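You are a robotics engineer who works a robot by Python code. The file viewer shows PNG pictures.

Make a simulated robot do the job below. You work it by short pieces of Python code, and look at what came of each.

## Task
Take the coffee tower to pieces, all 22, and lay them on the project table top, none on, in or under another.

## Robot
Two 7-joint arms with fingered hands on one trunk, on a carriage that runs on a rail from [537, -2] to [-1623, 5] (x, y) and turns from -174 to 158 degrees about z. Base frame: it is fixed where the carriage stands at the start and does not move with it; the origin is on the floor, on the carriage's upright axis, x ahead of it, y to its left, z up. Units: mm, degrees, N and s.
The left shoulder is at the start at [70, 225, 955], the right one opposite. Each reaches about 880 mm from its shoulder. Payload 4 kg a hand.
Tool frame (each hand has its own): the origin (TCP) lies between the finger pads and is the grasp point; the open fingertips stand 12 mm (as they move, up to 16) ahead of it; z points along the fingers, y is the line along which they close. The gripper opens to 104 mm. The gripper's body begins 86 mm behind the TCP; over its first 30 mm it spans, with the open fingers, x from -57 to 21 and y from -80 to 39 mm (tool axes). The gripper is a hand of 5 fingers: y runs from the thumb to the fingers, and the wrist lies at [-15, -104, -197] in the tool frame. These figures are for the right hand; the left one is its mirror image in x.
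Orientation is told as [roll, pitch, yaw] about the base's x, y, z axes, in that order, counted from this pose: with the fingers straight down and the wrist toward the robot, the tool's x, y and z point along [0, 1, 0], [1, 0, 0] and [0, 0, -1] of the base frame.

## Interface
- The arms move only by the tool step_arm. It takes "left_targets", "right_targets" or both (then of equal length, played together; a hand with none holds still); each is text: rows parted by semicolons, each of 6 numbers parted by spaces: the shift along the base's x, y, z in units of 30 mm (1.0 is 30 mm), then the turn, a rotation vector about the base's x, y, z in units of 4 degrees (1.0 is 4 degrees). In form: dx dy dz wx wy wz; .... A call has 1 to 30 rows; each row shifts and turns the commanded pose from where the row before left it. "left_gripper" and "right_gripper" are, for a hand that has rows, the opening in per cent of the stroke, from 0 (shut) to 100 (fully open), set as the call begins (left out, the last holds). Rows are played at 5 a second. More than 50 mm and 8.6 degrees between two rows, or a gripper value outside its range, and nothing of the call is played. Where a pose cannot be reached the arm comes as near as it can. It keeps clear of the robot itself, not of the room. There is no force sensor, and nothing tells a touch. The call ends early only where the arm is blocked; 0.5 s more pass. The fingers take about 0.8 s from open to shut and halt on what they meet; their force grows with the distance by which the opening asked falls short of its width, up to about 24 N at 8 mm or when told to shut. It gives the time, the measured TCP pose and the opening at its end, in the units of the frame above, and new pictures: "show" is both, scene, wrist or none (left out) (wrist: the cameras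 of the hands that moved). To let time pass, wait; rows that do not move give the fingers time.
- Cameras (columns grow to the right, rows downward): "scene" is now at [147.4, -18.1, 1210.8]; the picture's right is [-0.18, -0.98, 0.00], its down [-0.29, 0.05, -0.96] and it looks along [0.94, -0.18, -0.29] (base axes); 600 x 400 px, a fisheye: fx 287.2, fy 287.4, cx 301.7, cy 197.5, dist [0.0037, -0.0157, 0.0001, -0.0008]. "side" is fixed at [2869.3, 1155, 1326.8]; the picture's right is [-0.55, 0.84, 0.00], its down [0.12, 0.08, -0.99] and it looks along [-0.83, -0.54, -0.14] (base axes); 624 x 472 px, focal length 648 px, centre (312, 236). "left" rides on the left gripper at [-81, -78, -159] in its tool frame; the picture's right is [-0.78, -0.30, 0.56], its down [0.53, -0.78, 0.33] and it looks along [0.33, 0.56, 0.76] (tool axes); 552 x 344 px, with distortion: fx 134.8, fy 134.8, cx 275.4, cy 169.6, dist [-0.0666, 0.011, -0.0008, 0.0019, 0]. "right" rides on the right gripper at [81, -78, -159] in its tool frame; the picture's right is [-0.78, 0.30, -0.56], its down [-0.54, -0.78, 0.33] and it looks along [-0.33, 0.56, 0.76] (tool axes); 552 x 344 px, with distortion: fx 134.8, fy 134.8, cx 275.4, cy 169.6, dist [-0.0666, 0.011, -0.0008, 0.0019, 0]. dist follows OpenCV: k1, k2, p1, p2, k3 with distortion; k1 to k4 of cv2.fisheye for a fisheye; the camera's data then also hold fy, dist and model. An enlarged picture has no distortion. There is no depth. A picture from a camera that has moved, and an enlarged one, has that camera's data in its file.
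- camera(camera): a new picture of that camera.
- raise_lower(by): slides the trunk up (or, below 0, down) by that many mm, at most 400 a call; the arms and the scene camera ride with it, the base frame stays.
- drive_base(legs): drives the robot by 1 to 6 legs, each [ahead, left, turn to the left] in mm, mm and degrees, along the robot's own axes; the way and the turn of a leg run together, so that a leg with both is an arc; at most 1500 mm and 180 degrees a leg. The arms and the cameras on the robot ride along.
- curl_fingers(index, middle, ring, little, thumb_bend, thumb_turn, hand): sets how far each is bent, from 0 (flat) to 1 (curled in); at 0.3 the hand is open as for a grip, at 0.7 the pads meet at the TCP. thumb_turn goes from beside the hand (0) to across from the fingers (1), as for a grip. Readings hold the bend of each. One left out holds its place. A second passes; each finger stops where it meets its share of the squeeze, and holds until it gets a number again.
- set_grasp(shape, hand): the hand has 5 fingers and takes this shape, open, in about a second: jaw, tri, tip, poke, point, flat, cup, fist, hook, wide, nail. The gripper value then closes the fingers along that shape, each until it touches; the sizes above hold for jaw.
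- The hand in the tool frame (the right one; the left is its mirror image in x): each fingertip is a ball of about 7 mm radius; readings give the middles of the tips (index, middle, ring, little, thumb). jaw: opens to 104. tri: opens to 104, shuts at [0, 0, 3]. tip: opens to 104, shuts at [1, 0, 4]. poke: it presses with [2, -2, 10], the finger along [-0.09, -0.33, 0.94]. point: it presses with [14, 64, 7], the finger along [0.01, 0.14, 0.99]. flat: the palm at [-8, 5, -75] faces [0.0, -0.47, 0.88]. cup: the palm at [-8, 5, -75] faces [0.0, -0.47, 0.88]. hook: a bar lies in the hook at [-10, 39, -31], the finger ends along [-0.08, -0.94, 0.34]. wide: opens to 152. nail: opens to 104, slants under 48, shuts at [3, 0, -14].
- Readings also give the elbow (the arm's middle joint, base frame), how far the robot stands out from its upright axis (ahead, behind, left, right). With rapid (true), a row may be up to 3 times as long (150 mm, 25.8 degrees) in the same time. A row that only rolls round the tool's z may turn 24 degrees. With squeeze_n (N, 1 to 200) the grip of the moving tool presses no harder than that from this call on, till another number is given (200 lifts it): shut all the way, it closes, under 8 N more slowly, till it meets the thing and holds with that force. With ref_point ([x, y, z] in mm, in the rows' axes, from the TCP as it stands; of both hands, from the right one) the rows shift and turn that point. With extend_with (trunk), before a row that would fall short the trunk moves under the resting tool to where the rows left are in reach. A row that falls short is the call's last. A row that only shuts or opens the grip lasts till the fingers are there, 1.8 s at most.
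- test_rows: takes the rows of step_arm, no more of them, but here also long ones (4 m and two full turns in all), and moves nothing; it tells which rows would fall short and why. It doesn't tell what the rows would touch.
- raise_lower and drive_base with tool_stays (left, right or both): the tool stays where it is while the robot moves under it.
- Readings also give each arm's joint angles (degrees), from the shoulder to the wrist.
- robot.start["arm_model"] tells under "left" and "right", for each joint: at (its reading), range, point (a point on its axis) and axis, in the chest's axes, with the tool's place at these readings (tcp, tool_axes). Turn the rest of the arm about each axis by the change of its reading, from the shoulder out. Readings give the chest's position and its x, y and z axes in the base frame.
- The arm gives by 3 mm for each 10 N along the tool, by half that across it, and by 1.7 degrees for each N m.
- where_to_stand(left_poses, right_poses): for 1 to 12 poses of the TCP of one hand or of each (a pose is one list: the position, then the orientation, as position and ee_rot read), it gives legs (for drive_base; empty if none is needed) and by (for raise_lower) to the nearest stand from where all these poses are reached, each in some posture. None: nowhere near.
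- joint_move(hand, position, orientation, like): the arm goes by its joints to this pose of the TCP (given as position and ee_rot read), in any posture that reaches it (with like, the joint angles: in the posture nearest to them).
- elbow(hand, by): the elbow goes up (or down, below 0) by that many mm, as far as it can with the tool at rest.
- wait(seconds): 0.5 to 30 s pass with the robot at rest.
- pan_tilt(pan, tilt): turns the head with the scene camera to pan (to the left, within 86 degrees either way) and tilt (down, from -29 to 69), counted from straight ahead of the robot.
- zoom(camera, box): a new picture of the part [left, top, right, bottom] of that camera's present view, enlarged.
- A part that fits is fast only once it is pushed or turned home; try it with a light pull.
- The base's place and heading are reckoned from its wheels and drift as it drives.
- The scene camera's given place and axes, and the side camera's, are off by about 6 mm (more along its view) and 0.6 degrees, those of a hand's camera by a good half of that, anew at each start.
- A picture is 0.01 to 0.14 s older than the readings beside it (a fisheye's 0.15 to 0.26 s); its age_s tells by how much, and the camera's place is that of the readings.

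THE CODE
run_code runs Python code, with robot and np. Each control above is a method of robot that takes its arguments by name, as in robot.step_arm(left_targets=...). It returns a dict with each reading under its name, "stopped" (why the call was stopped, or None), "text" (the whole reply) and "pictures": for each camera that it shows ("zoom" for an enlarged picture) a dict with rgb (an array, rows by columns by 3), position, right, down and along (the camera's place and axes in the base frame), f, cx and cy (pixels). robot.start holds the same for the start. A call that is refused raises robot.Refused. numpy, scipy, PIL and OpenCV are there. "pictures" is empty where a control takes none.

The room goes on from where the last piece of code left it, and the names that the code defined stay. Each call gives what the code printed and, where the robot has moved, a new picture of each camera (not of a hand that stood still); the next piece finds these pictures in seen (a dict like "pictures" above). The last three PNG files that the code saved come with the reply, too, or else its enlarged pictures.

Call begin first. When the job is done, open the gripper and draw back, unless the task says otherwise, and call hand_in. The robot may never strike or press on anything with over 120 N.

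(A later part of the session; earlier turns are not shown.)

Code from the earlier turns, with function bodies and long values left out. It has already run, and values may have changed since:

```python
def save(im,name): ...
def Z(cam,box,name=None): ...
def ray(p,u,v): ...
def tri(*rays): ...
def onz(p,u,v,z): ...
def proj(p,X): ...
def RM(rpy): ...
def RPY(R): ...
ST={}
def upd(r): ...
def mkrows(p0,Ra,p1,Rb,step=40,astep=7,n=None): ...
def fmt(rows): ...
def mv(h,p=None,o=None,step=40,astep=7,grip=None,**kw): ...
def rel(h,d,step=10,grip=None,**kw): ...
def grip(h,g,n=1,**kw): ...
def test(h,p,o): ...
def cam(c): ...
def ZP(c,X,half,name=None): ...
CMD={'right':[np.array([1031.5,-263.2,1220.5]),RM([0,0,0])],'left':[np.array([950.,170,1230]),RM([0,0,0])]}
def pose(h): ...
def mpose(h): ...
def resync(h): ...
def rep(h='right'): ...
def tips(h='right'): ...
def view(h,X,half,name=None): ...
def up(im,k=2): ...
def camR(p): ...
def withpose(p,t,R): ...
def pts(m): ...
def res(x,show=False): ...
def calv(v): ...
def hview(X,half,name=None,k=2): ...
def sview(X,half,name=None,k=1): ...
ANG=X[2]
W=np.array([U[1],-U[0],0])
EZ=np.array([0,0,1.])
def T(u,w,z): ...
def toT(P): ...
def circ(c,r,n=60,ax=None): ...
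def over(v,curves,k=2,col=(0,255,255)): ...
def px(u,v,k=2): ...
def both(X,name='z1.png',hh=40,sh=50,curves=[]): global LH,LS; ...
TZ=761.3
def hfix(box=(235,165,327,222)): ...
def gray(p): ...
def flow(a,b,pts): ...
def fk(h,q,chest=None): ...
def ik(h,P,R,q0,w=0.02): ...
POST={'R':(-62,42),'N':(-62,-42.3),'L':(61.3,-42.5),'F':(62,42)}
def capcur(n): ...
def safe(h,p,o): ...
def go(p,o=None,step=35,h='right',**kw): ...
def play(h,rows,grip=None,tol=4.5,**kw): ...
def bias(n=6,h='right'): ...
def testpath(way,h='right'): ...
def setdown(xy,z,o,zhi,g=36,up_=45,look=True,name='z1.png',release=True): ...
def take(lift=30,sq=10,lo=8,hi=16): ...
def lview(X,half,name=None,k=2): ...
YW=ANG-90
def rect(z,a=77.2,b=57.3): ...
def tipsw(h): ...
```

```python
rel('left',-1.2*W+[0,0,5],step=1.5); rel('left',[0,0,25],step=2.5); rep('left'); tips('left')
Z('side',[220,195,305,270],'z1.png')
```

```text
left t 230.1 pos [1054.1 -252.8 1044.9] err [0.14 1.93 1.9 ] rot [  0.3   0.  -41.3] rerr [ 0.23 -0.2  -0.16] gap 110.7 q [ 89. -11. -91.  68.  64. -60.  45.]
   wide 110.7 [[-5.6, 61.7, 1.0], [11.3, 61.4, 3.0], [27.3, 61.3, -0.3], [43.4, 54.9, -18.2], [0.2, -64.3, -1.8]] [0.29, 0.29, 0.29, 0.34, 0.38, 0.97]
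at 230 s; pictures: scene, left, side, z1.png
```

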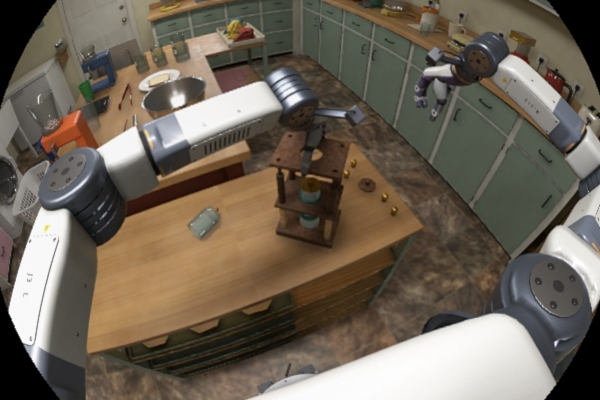

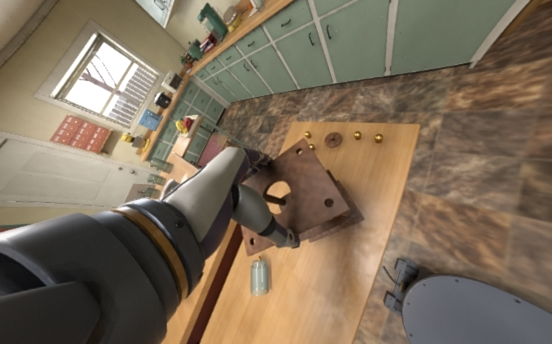

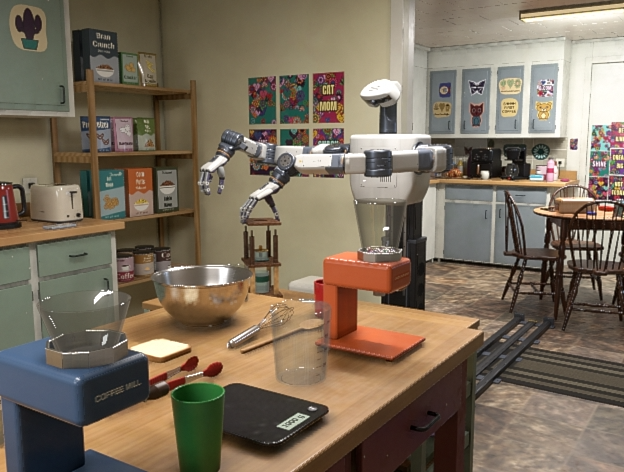

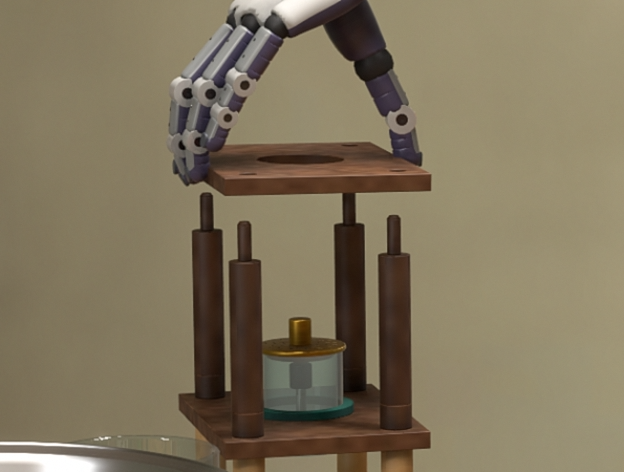

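```python
P,_=pose('left')
go(P+[0,0,30],h='left',step=15); go([1185,365,1070],[0,0,0],h='left',step=25); go([1185,365,795],h='left',step=25); rep('left'); tips('left')
go([1185,365,776],h='left',step=5)
for i in range(5):
    rel('left',[0,0,-1.5]); print(CMD['left'][0][2].round(1),ST['left_position'],ST['left_ee_rot'],ST['left_finger_gap'])
lview([1185,365,770],70,'z1.png'); tips('left')
```

```text
left t 239.5 pos [1185.3  363.8  797. ] err [ 0.3 -1.2  2. ] rot [-0.1  0.1 -0.2] rerr [-0.1  0.1 -0.2] gap 110.7 q [ 66.  45. -95.  60.  62. -28.  35.]
   wide 110.7 [[-5.6, 61.7, 1.0], [10.6, 60.3, 3.3], [26.6, 60.5, 1.5], [43.4, 54.9, -18.2], [0.2, -64.3, -1.8]] [0.29, 0.29, 0.29, 0.34, 0.38, 0.97]
774.5 [1184.3, 364.1, 775.6] [0.0, 0.1, -0.2] 110.7
773.0 [1184.9, 365.1, 772.7] [0.0, 0.1, -0.1] 110.7
771.5 [1185.2, 365.5, 771.4] [0.0, 0.1, -0.1] 110.7
770.0 [1185.3, 365.6, 771.3] [0.0, 0.1, -0.1] 110.7
768.5 [1185.9, 364.7, 771.6] [0.0, 0.0, -0.1] 110.7
   wide 110.7 [[-5.6, 61.7, 1.0], [10.6, 60.3, 3.3], [27.1, 60.0, 1.0], [43.4, 54.9, -18.2], [0.2, -64.3, -1.8]] [0.29, 0.29, 0.29, 0.34, 0.38, 0.97]
at 243 s; pictures: scene, left, side, z1.png
```

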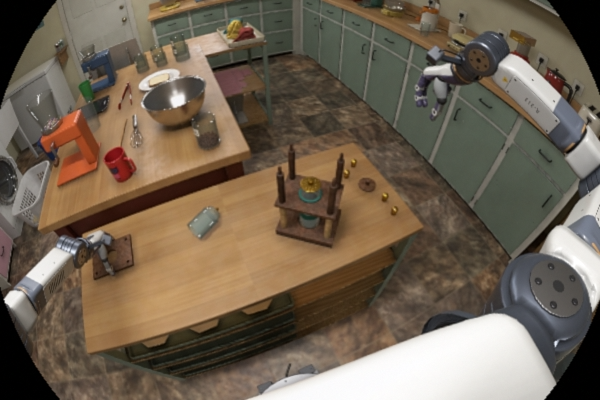

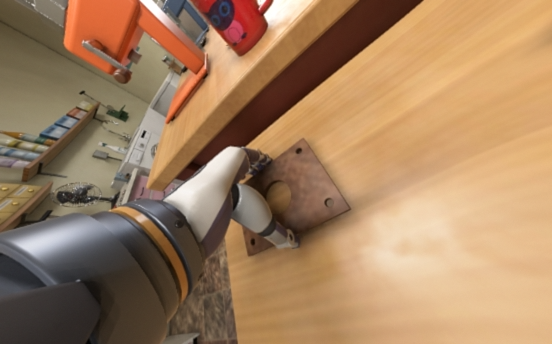

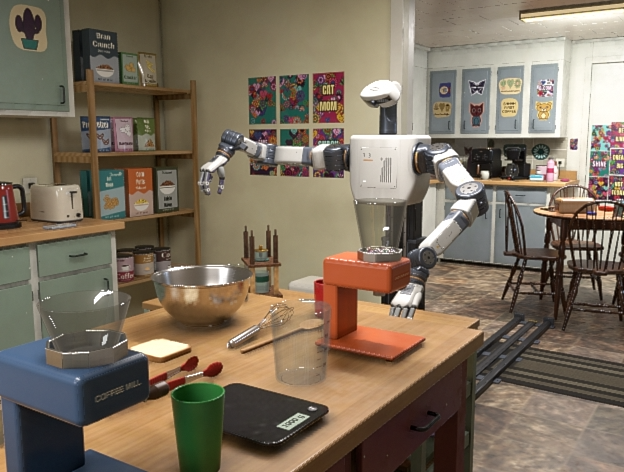

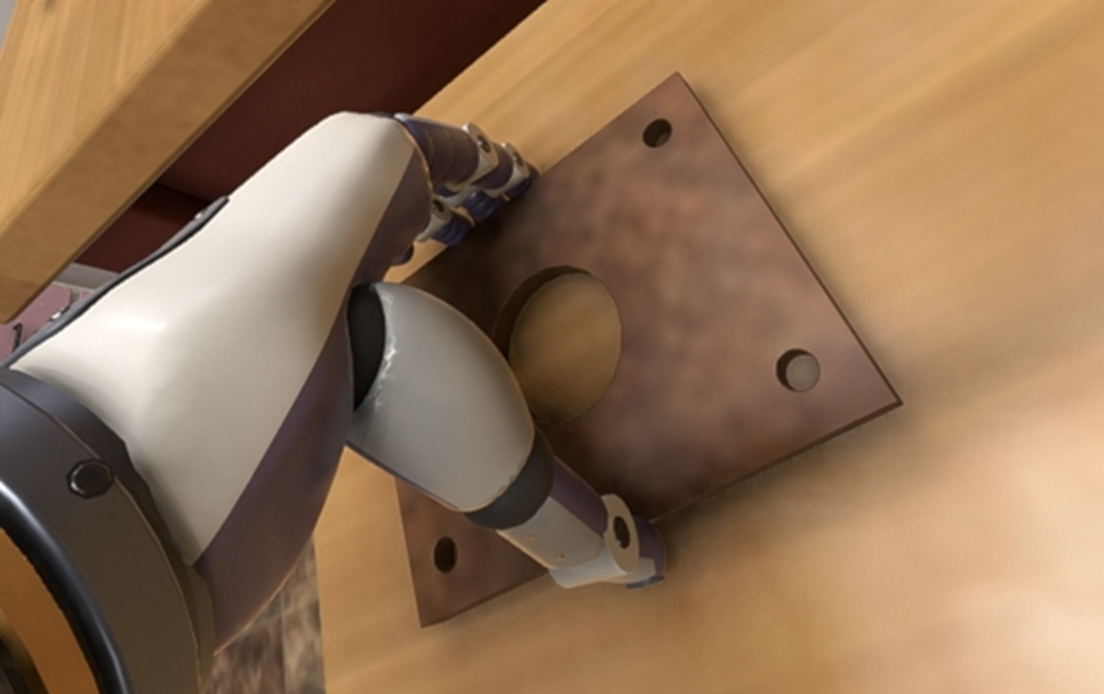

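```python
rel('left',[0,0,1.5])
grip('left',76,2); grip('left',90,1); rel('left',[0,0,60],step=10)
lview([1185,365,770],60,'z2.png')
go([1000,400,1150],h='left')
go(T(*POST['F'],1075),[0,0,-5],grip=38); rep()
cur=[]
for n in POST: cur+=[circ(T(*POST[n],998.3),8.75),circ(T(*POST[n],900.7),8.75),[T(*POST[n],1020.3)]]
both(T(0,0,975),hh=52,sh=50,curves=cur)
```

```text
right t 252.7 pos [1129.3 -230.4 1072.2] err [ 0.52  2.06 -2.8 ] rot [ 0.4 -0.1 -4.8] rerr [ 0.39 -0.13  0.2 ] gap 38.1 q [  77.   48.  -71.  101. -127.   79. -125.]
at 253 s; pictures: scene, right, left, side, z2.png, z1.png
```

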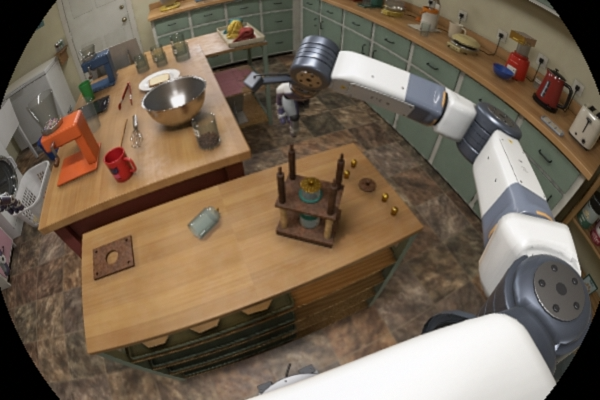

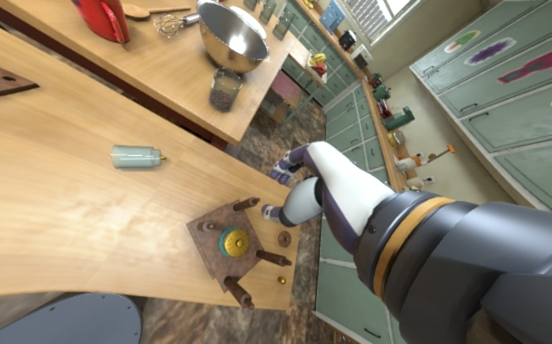

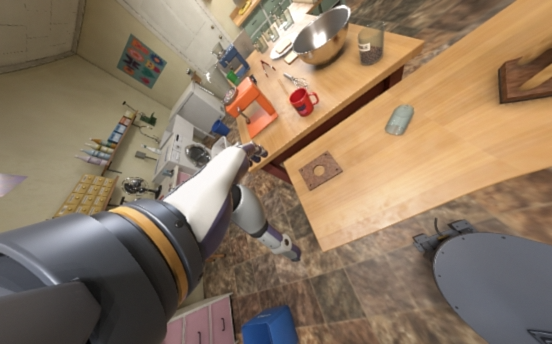

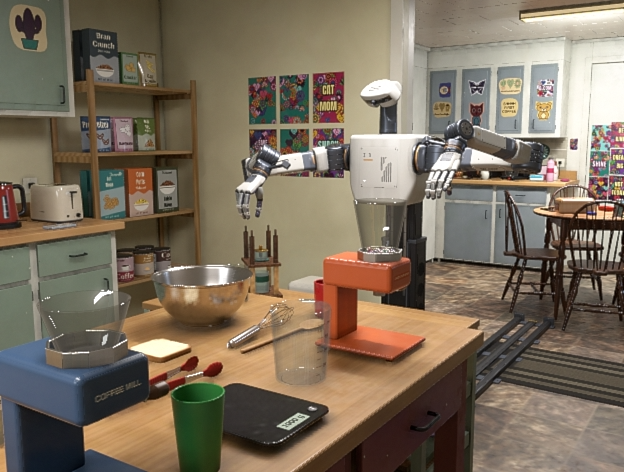

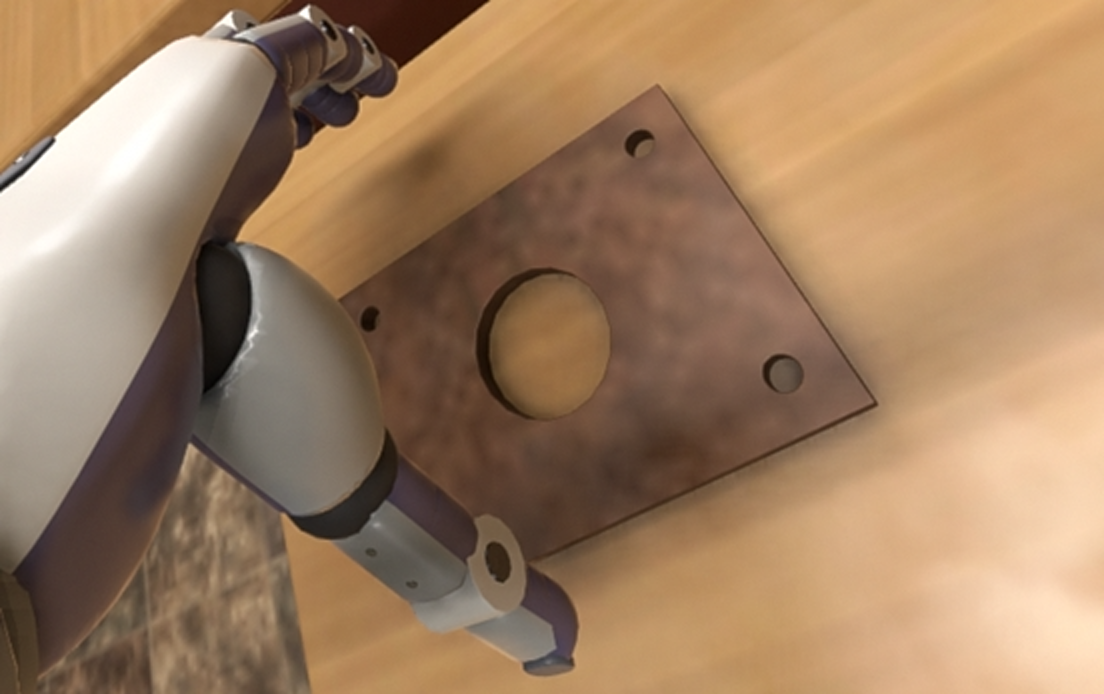

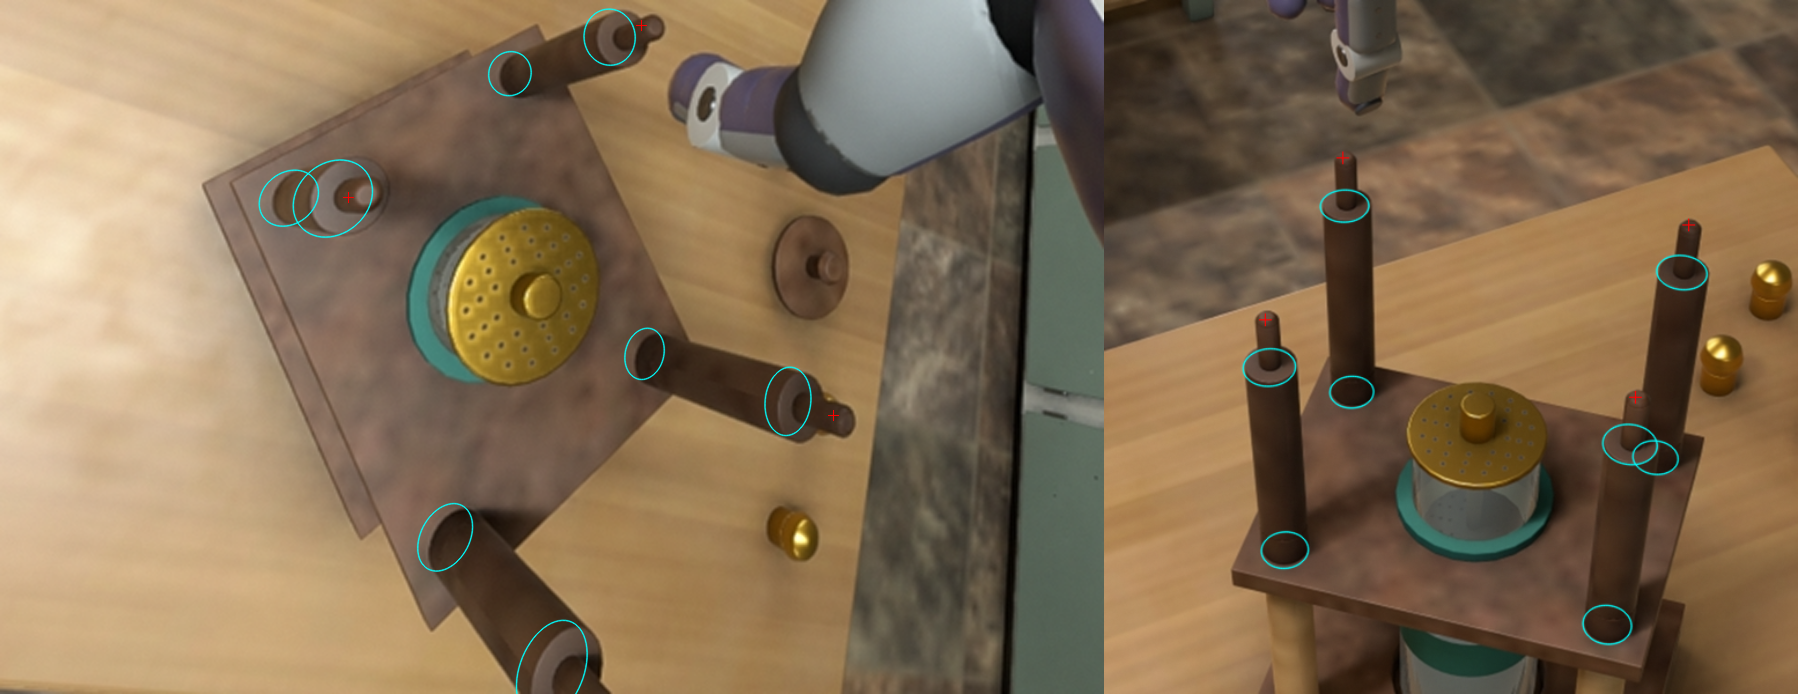

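```python
print(bias(10))
def postcur(n,zs=998.3): return [circ(T(*POST[n],zs),8.75),[T(*POST[n],zs+22)]]
def tcpcur(zs=998.3):
    P,R=pose('right'); c=P+1.3*R[:,1]; return [circ([c[0],c[1],zs],8.75),[[c[0],c[1],zs+22]]]
mv('right',T(*POST['F'],1035)+[0,-1.5,0],step=12); mv('right',T(*POST['F'],986)+[0,-1.5,0],step=8); rep()
both(T(*POST['F'],995),curves=tcpcur(),hh=30)
```

```text
(array([ 0.13, -0.52, -0.91]), array([ 0.15, -0.39,  0.24]))
right t 255.7 pos [1127.9 -234.   984.6] err [-0.88 -0.04 -1.4 ] rot [ 0.5 -0.1 -4.7] rerr [ 0.49 -0.14  0.3 ] gap 38.1 q [  69.   49.  -74.  100. -134.   70. -121.]
at 256 s; pictures: scene, right, side, z1.png
```

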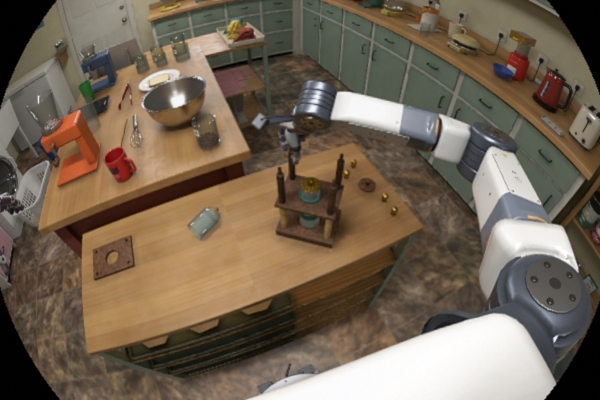

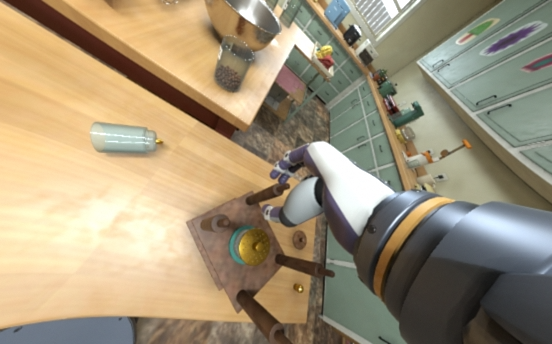

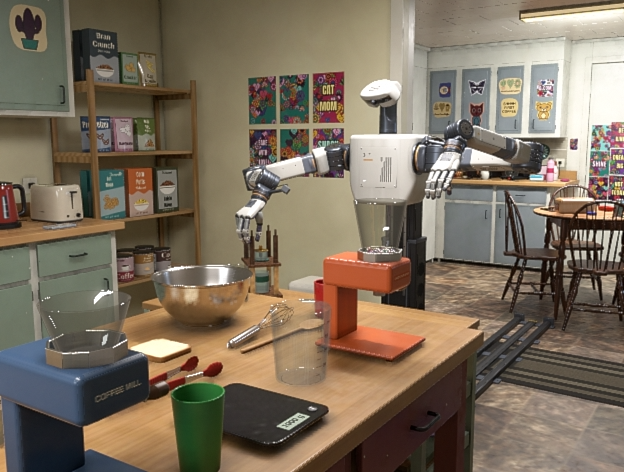

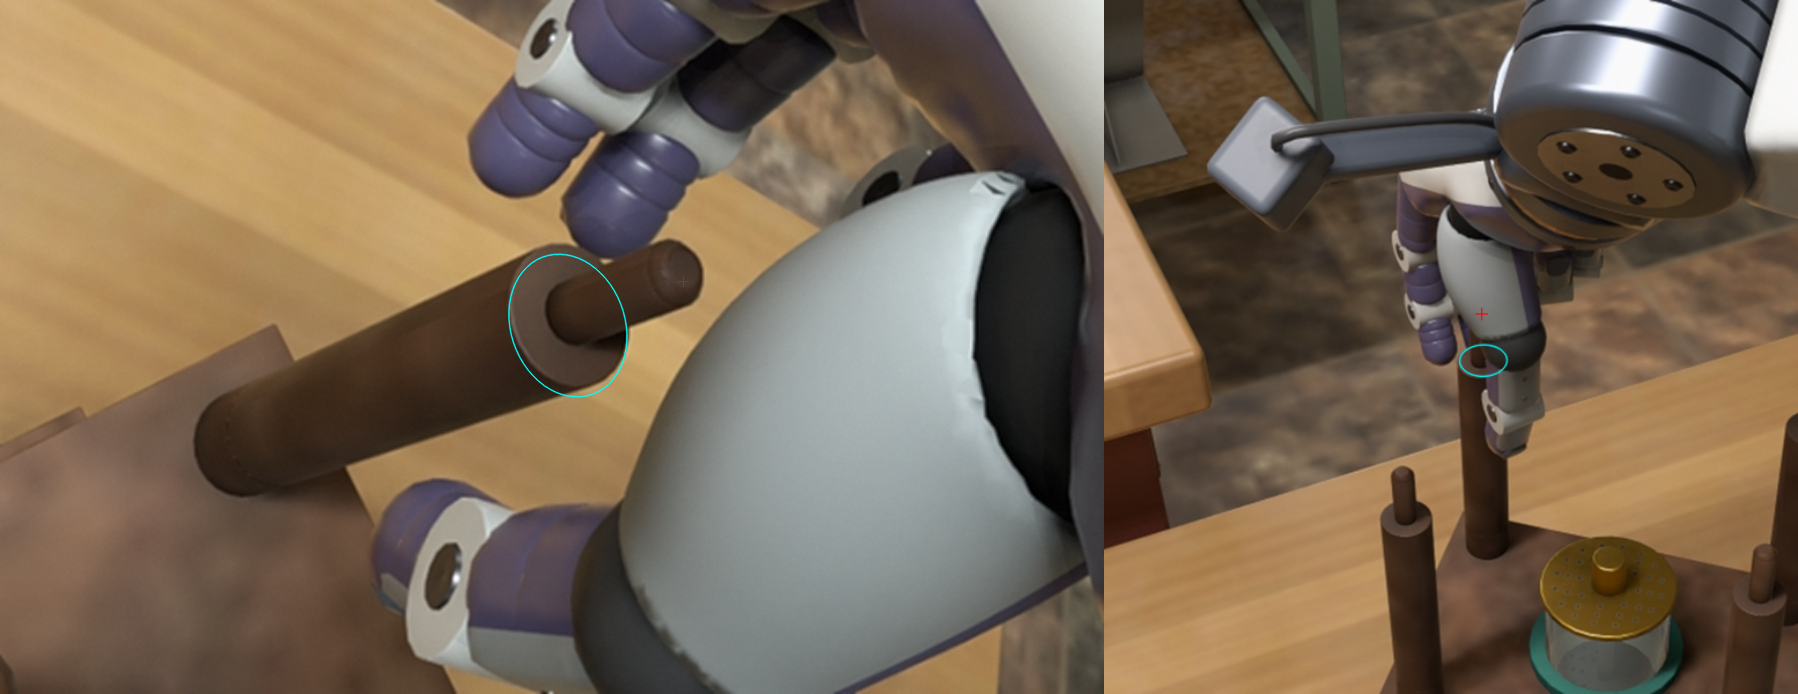

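```python
rel('right',[0.8,0.5,0.5])
take(lift=32,sq=12,lo=6)
def postcheck(d_top=12,d_bot=-85.5,name='z1.png'):
    P,R=pose('right'); c=P+1.3*R[:,1]
    cur=[circ(c+d_top*EZ,8.75),circ(c+d_bot*EZ,8.75),[c+(d_top+22)*EZ]]
    both(c-30*EZ,curves=cur,hh=32,sh=45,name=name)
postcheck()
Z('side',[220,195,305,270],'z2.png')
for xy,yaw in [((1262,-120),5),((1262,-190),0),((1262,-260),-5),((1262,-330),-12)]:
    print(testpath([([xy[0],xy[1],1020],[0,0,yaw]),([xy[0],xy[1],830],None)])[:120])
```

```text
right t 261.0 pos [1129.5 -233.7 1018.5] err [-0.08 -0.24  0.  ] rot [ 0.5 -0.1 -4.7] rerr [ 0.49 -0.14  0.3 ] gap 8.9 q [  72.   49.  -73.  101. -131.   74. -123.]
   tri 8.9 [[9.4, 10.1, 3.8], [-9.6, 11.1, 4.2], [-24.9, -4.0, -65.4], [-36.8, -5.8, -69.9], [0.4, -13.6, 3.1]] [0.67, 0.68, 1.0, 1.0, 0.65, 1.0]
every row is in reach
every row is in reach
every row is in reach
every row is in reach
at 261 s; pictures: scene, right, side, z1.png, z2.png
```

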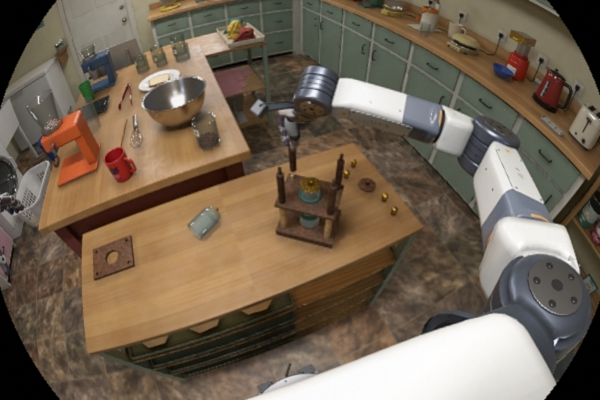

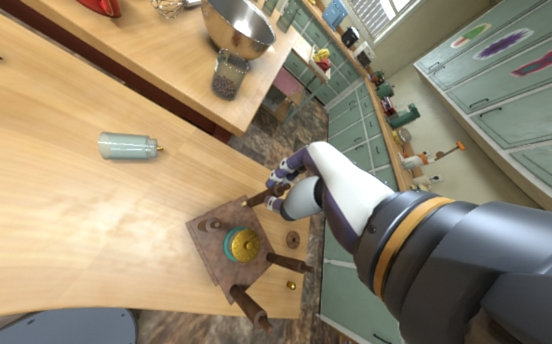

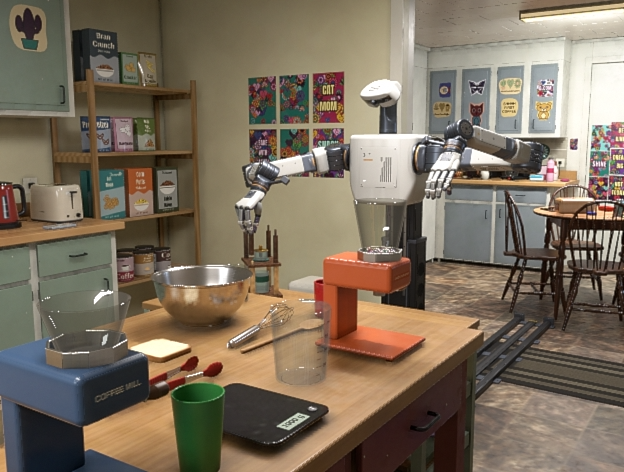

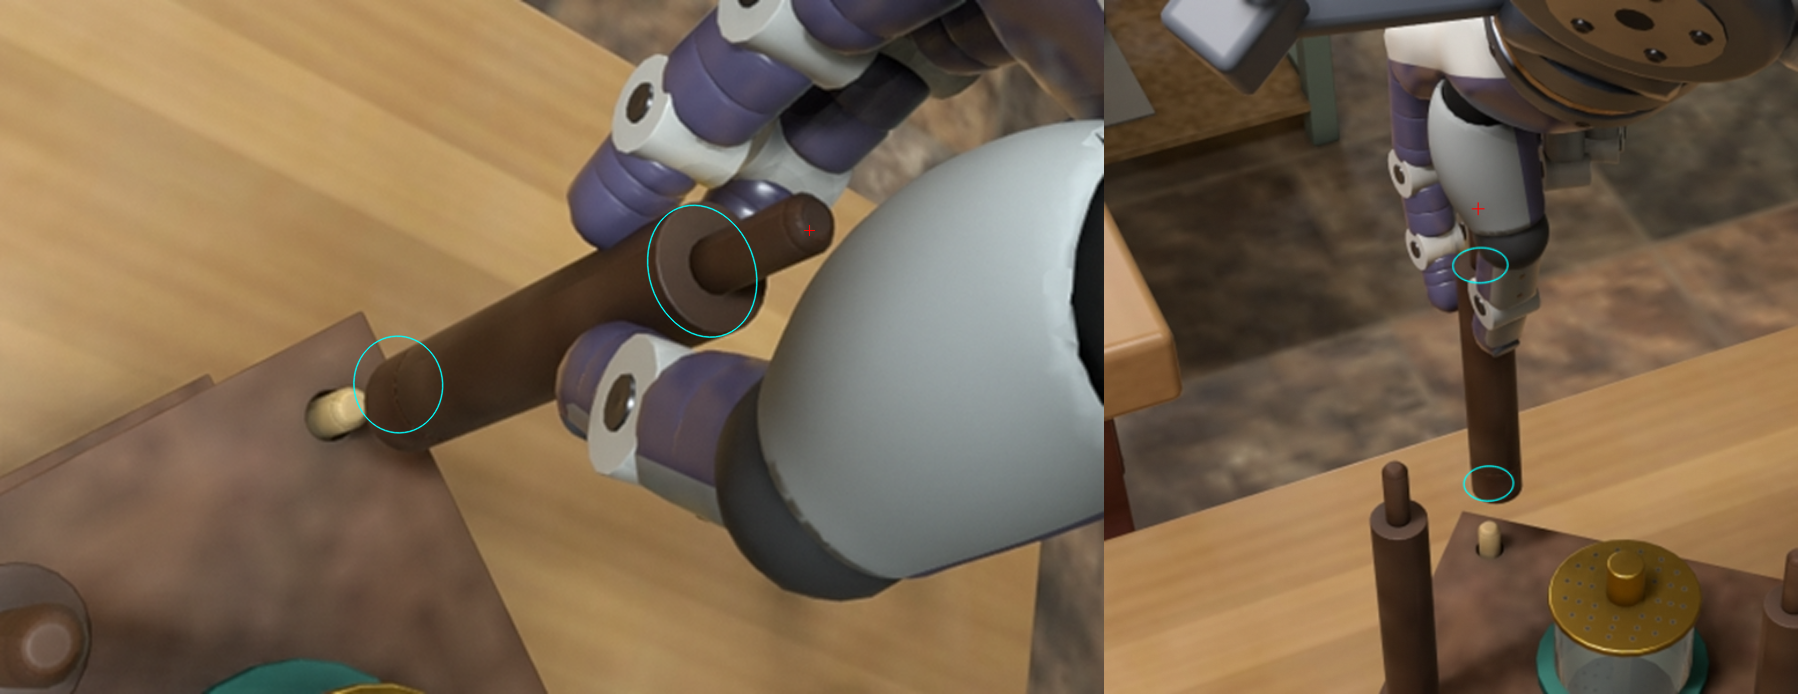

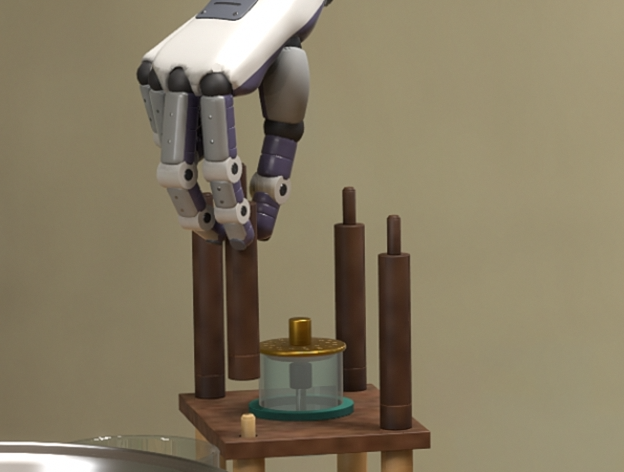

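```python
def stand(xy,z,yaw,zhi,name='z2.png'):
    setdown(xy,z,[0,0,yaw],zhi,release=False); e0=mpose('right')[0][2]-CMD['right'][0][2]
    mv('right',[xy[0],xy[1],z],step=1.5); print('held back',round(mpose('right')[0][2]-CMD['right'][0][2]-e0,1),'elbow',ST['right_elbow'])
    for g in (14,20,28,40): grip('right',g,2)
    postcheck(d_bot=TZ-z,name=name)
stand([1262,-120],846.6,5,1020)
```

```text
right t 265.9 pos [1263.1 -119.9  851. ] err [1.1 0.1 0.4] rot [ 0.1 -0.2  5.2] rerr [ 0.12 -0.19  0.2 ] gap 8.1 q [  67.   13.  -80.   44. -131.   45. -143.]
held back -0.5 elbow [880.7, -283.4, 1123.7]
at 271 s; pictures: scene, right, side, z2.png
```

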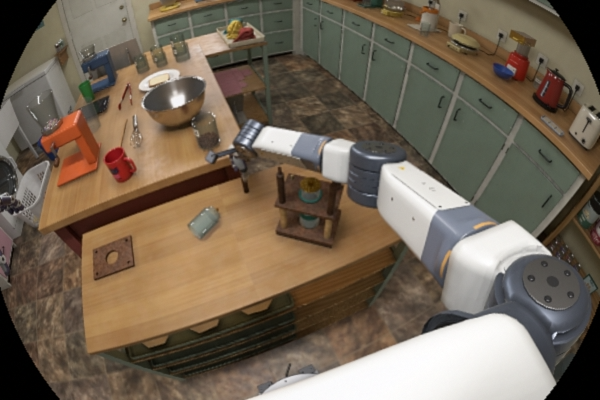

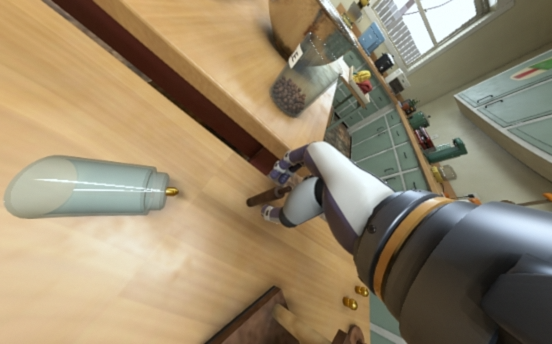

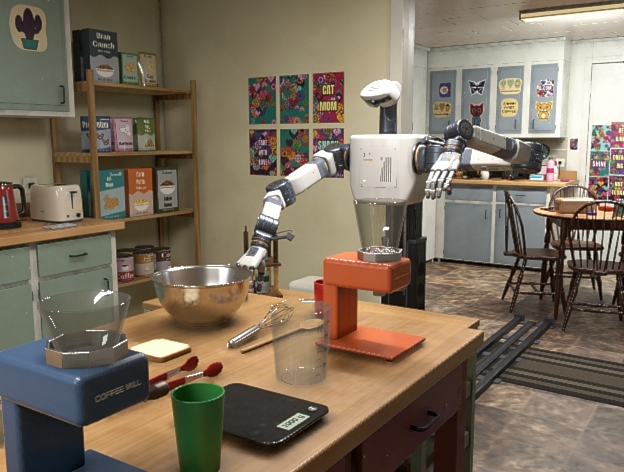

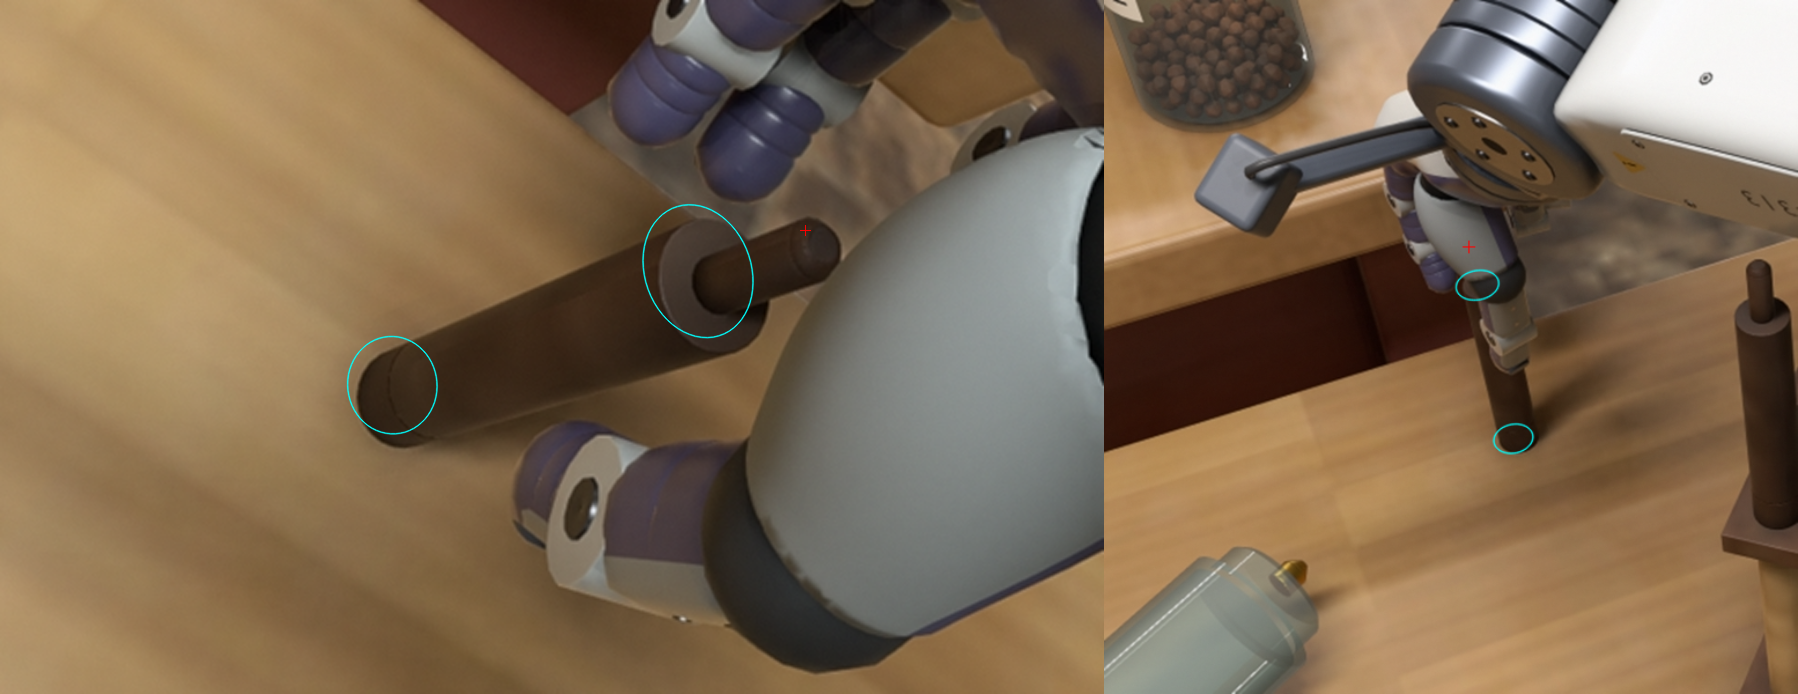

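```python
def leave(z=1075):
    rel('right',[0,0,55],step=8); P,_=pose('right'); go([P[0],P[1],z],step=30)
def topost(n,yaw,zs=998.3,off=(0.8,-1.0),zhi=None):
    d=np.array([off[0],off[1],0]); zhi=zs+77 if zhi is None else zhi
    go(T(*POST[n],zhi)+d,[0,0,yaw],grip=40); go(T(*POST[n],zs+37)+d,step=15); mv('right',T(*POST[n],zs-11.8)+d,step=8); rep()
    both(T(*POST[n],zs-3),curves=tcpcur(zs),hh=30)
leave()
topost('L',-5)
```

```text
right t 279.3 pos [1063.8 -178.5  987.5] err [-1.69 -0.11  1.  ] rot [ 0.3 -0.4 -4.9] rerr [ 0.26 -0.42  0.1 ] gap 38.7 q [  70.   48.  -78.  114. -139.   79. -108.]
at 279 s; pictures: scene, right, side, z1.png
```

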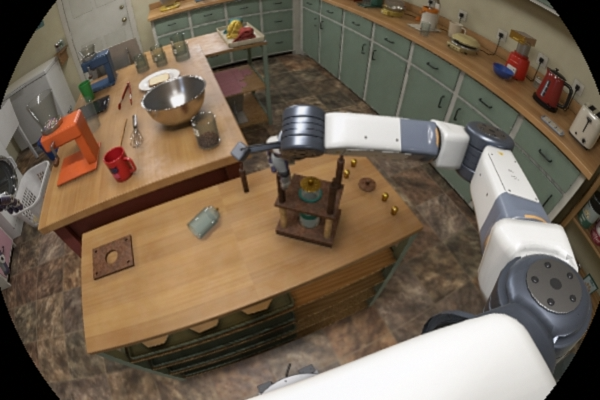

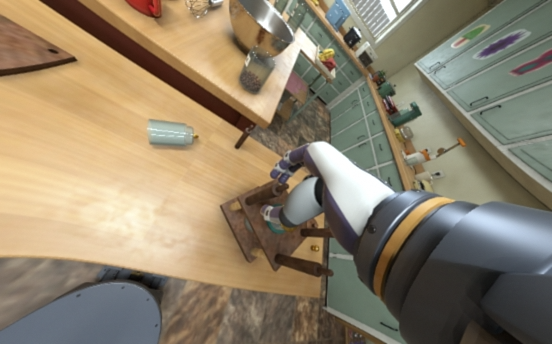

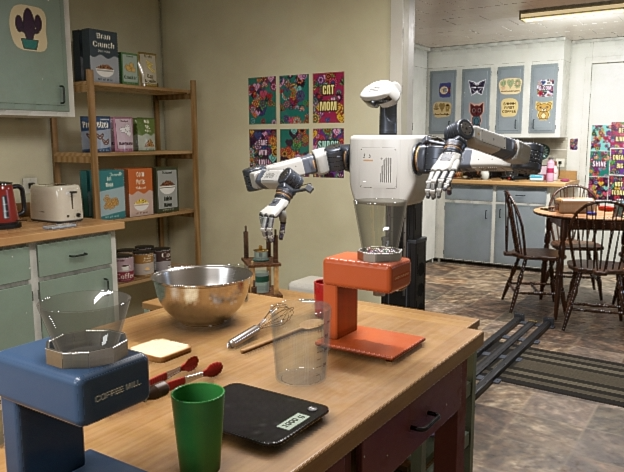

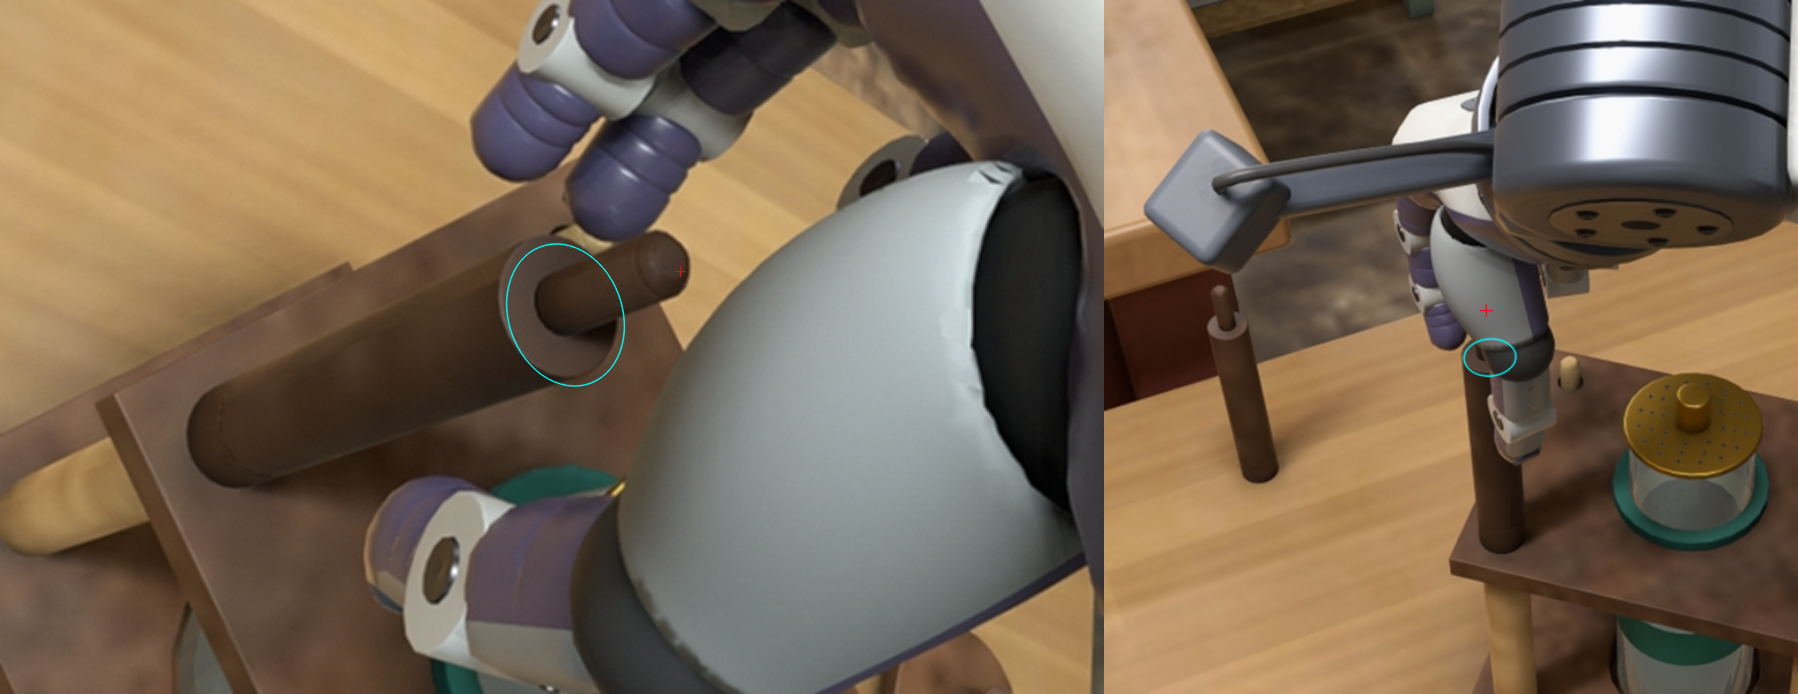

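```python
rel('right',[0.4,1.2,0])
take(lift=34,sq=12,lo=6); postcheck(name='z1.png')
stand([1262,-190],846.6,0,1020)
```

```text
right t 284.7 pos [1065.6 -177.4 1022. ] err [-0.29 -0.21  1.5 ] rot [ 0.3 -0.4 -5. ] rerr [ 0.26 -0.42  0.  ] gap 7.6 q [  73.   48.  -76.  115. -135.   82. -109.]
   tri 7.6 [[8.9, 8.2, 4.2], [-9.6, 13.3, 3.9], [-24.6, -4.2, -66.3], [-37.1, -5.6, -71.1], [-0.1, -12.4, 3.4]] [0.69, 0.65, 1.0, 1.0, 0.67, 1.0]
right t 289.1 pos [1262.6 -189.9  851.9] err [0.6 0.1 1.3] rot [ 0.  -0.3  0.2] rerr [ 0.  -0.3  0.2] gap 8.6 q [  66.   21.  -78.   48. -132.   45. -142.]
held back -0.4 elbow [870.7, -324.5, 1123.0]
at 294 s; pictures: scene, right, side, z1.png, z2.png
```

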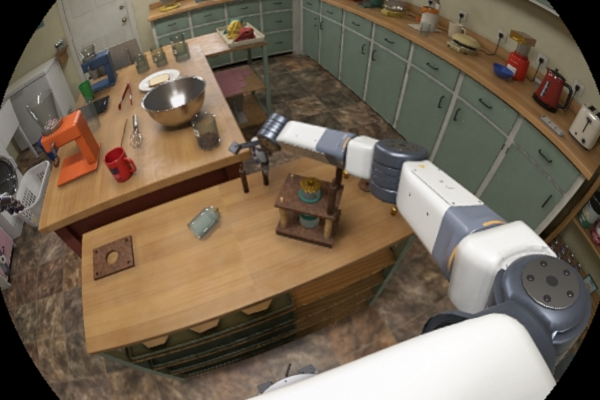

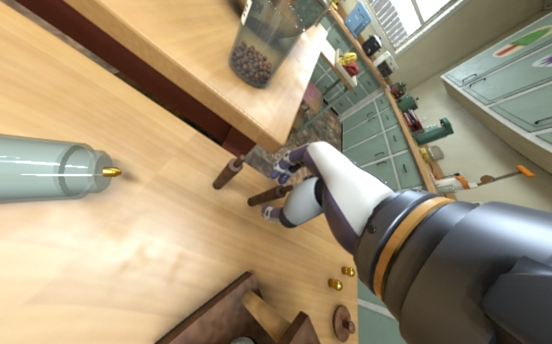

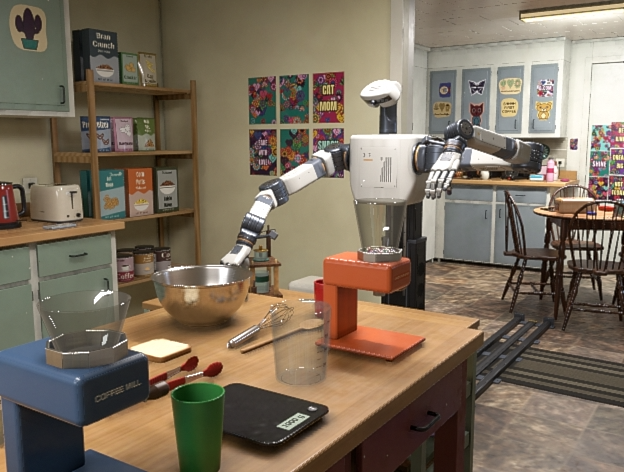

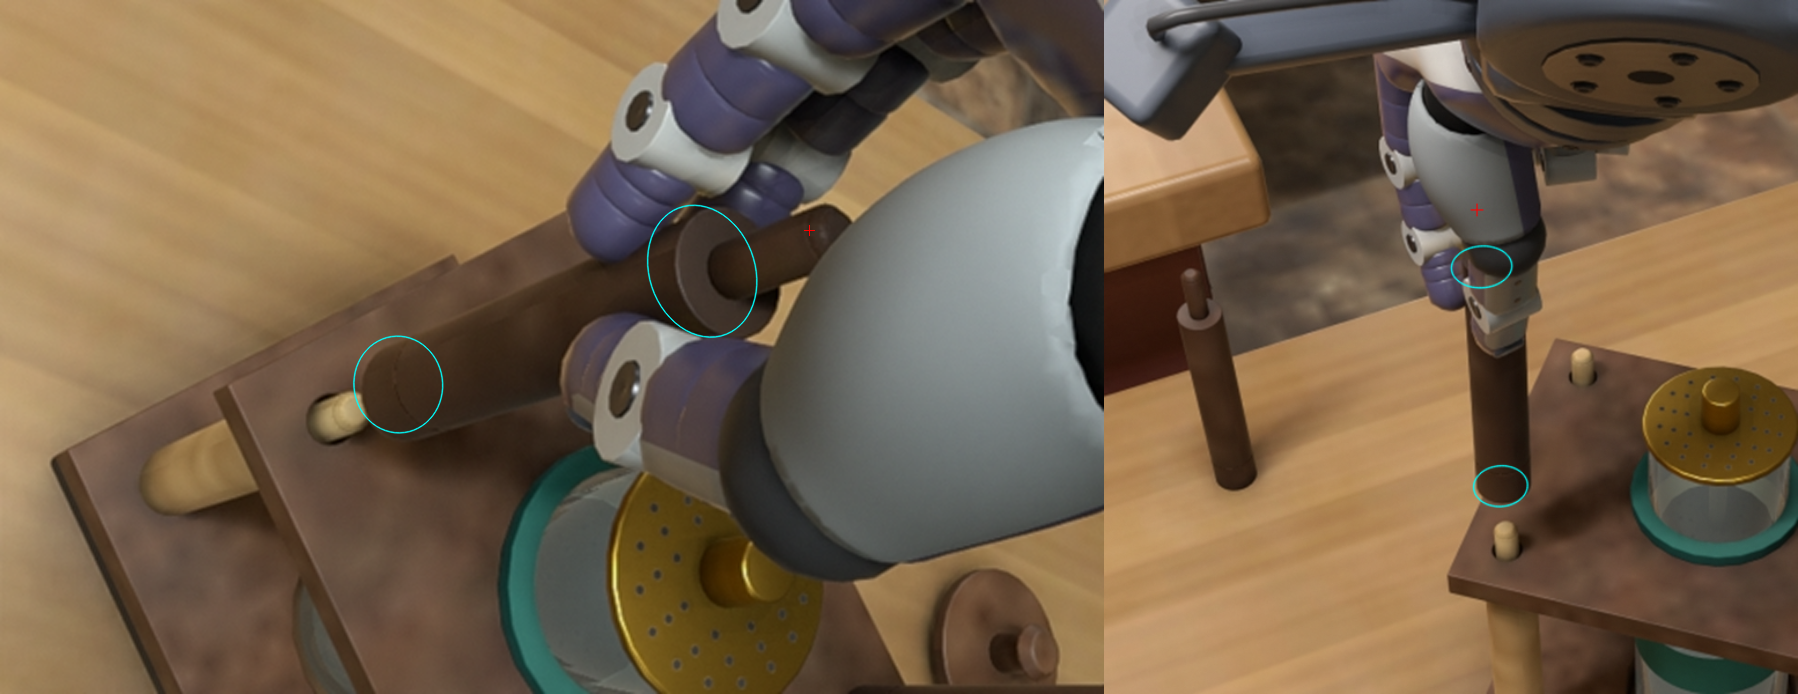

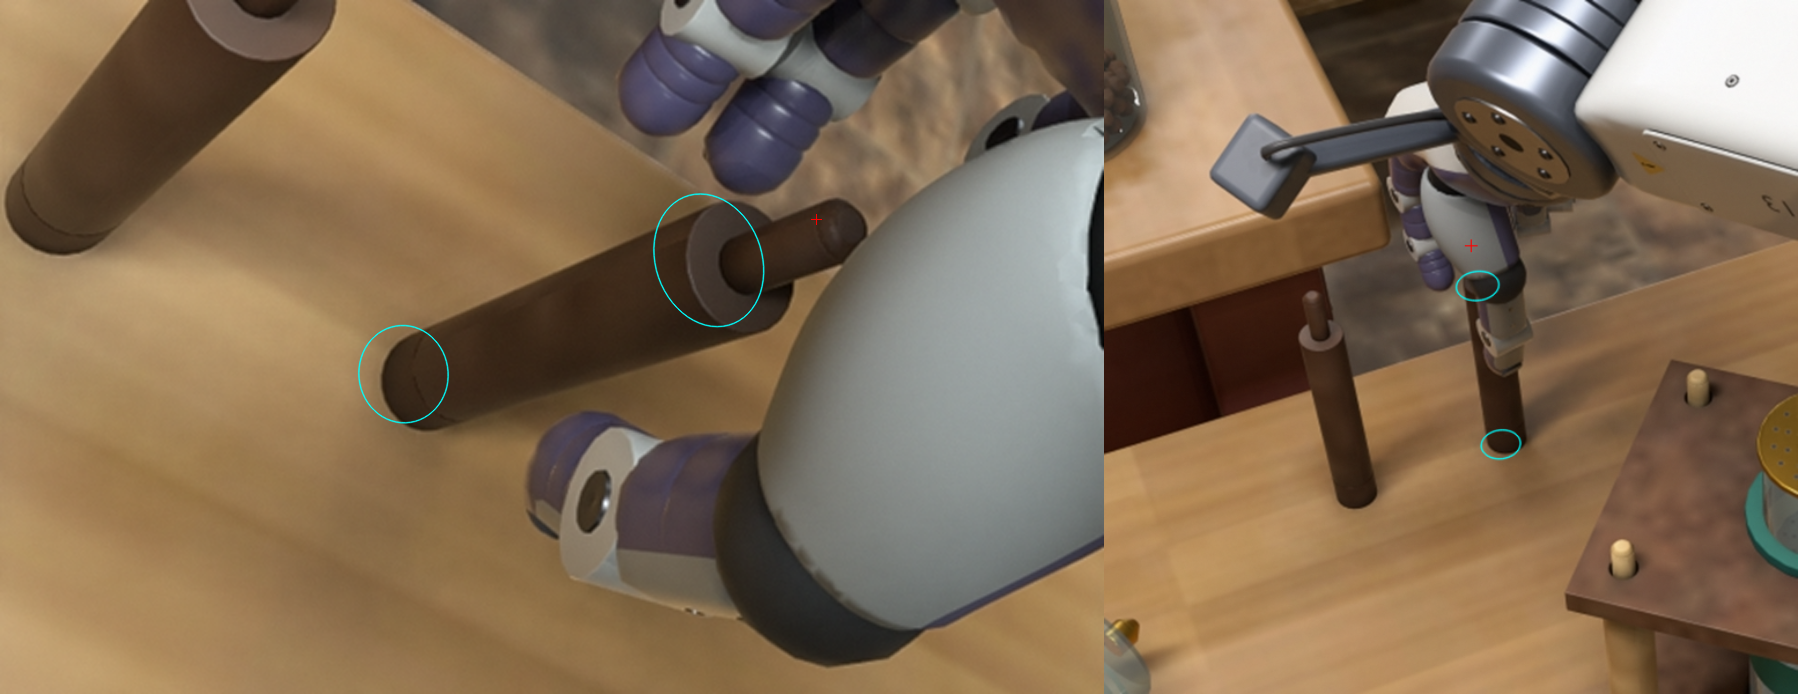

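```python
leave()
topost('R',-10,off=(0.8,-0.8))
```

```text
right t 302.6 pos [1048.8 -325.4  986.5] err [0.8  1.24 0.  ] rot [ 0.2 -0.1 -9.6] rerr [ 0.18 -0.13  0.4 ] gap 38.4 q [  66.   69.  -75.  115. -133.   67. -118.]
at 303 s; pictures: scene, right, side, z1.png
```

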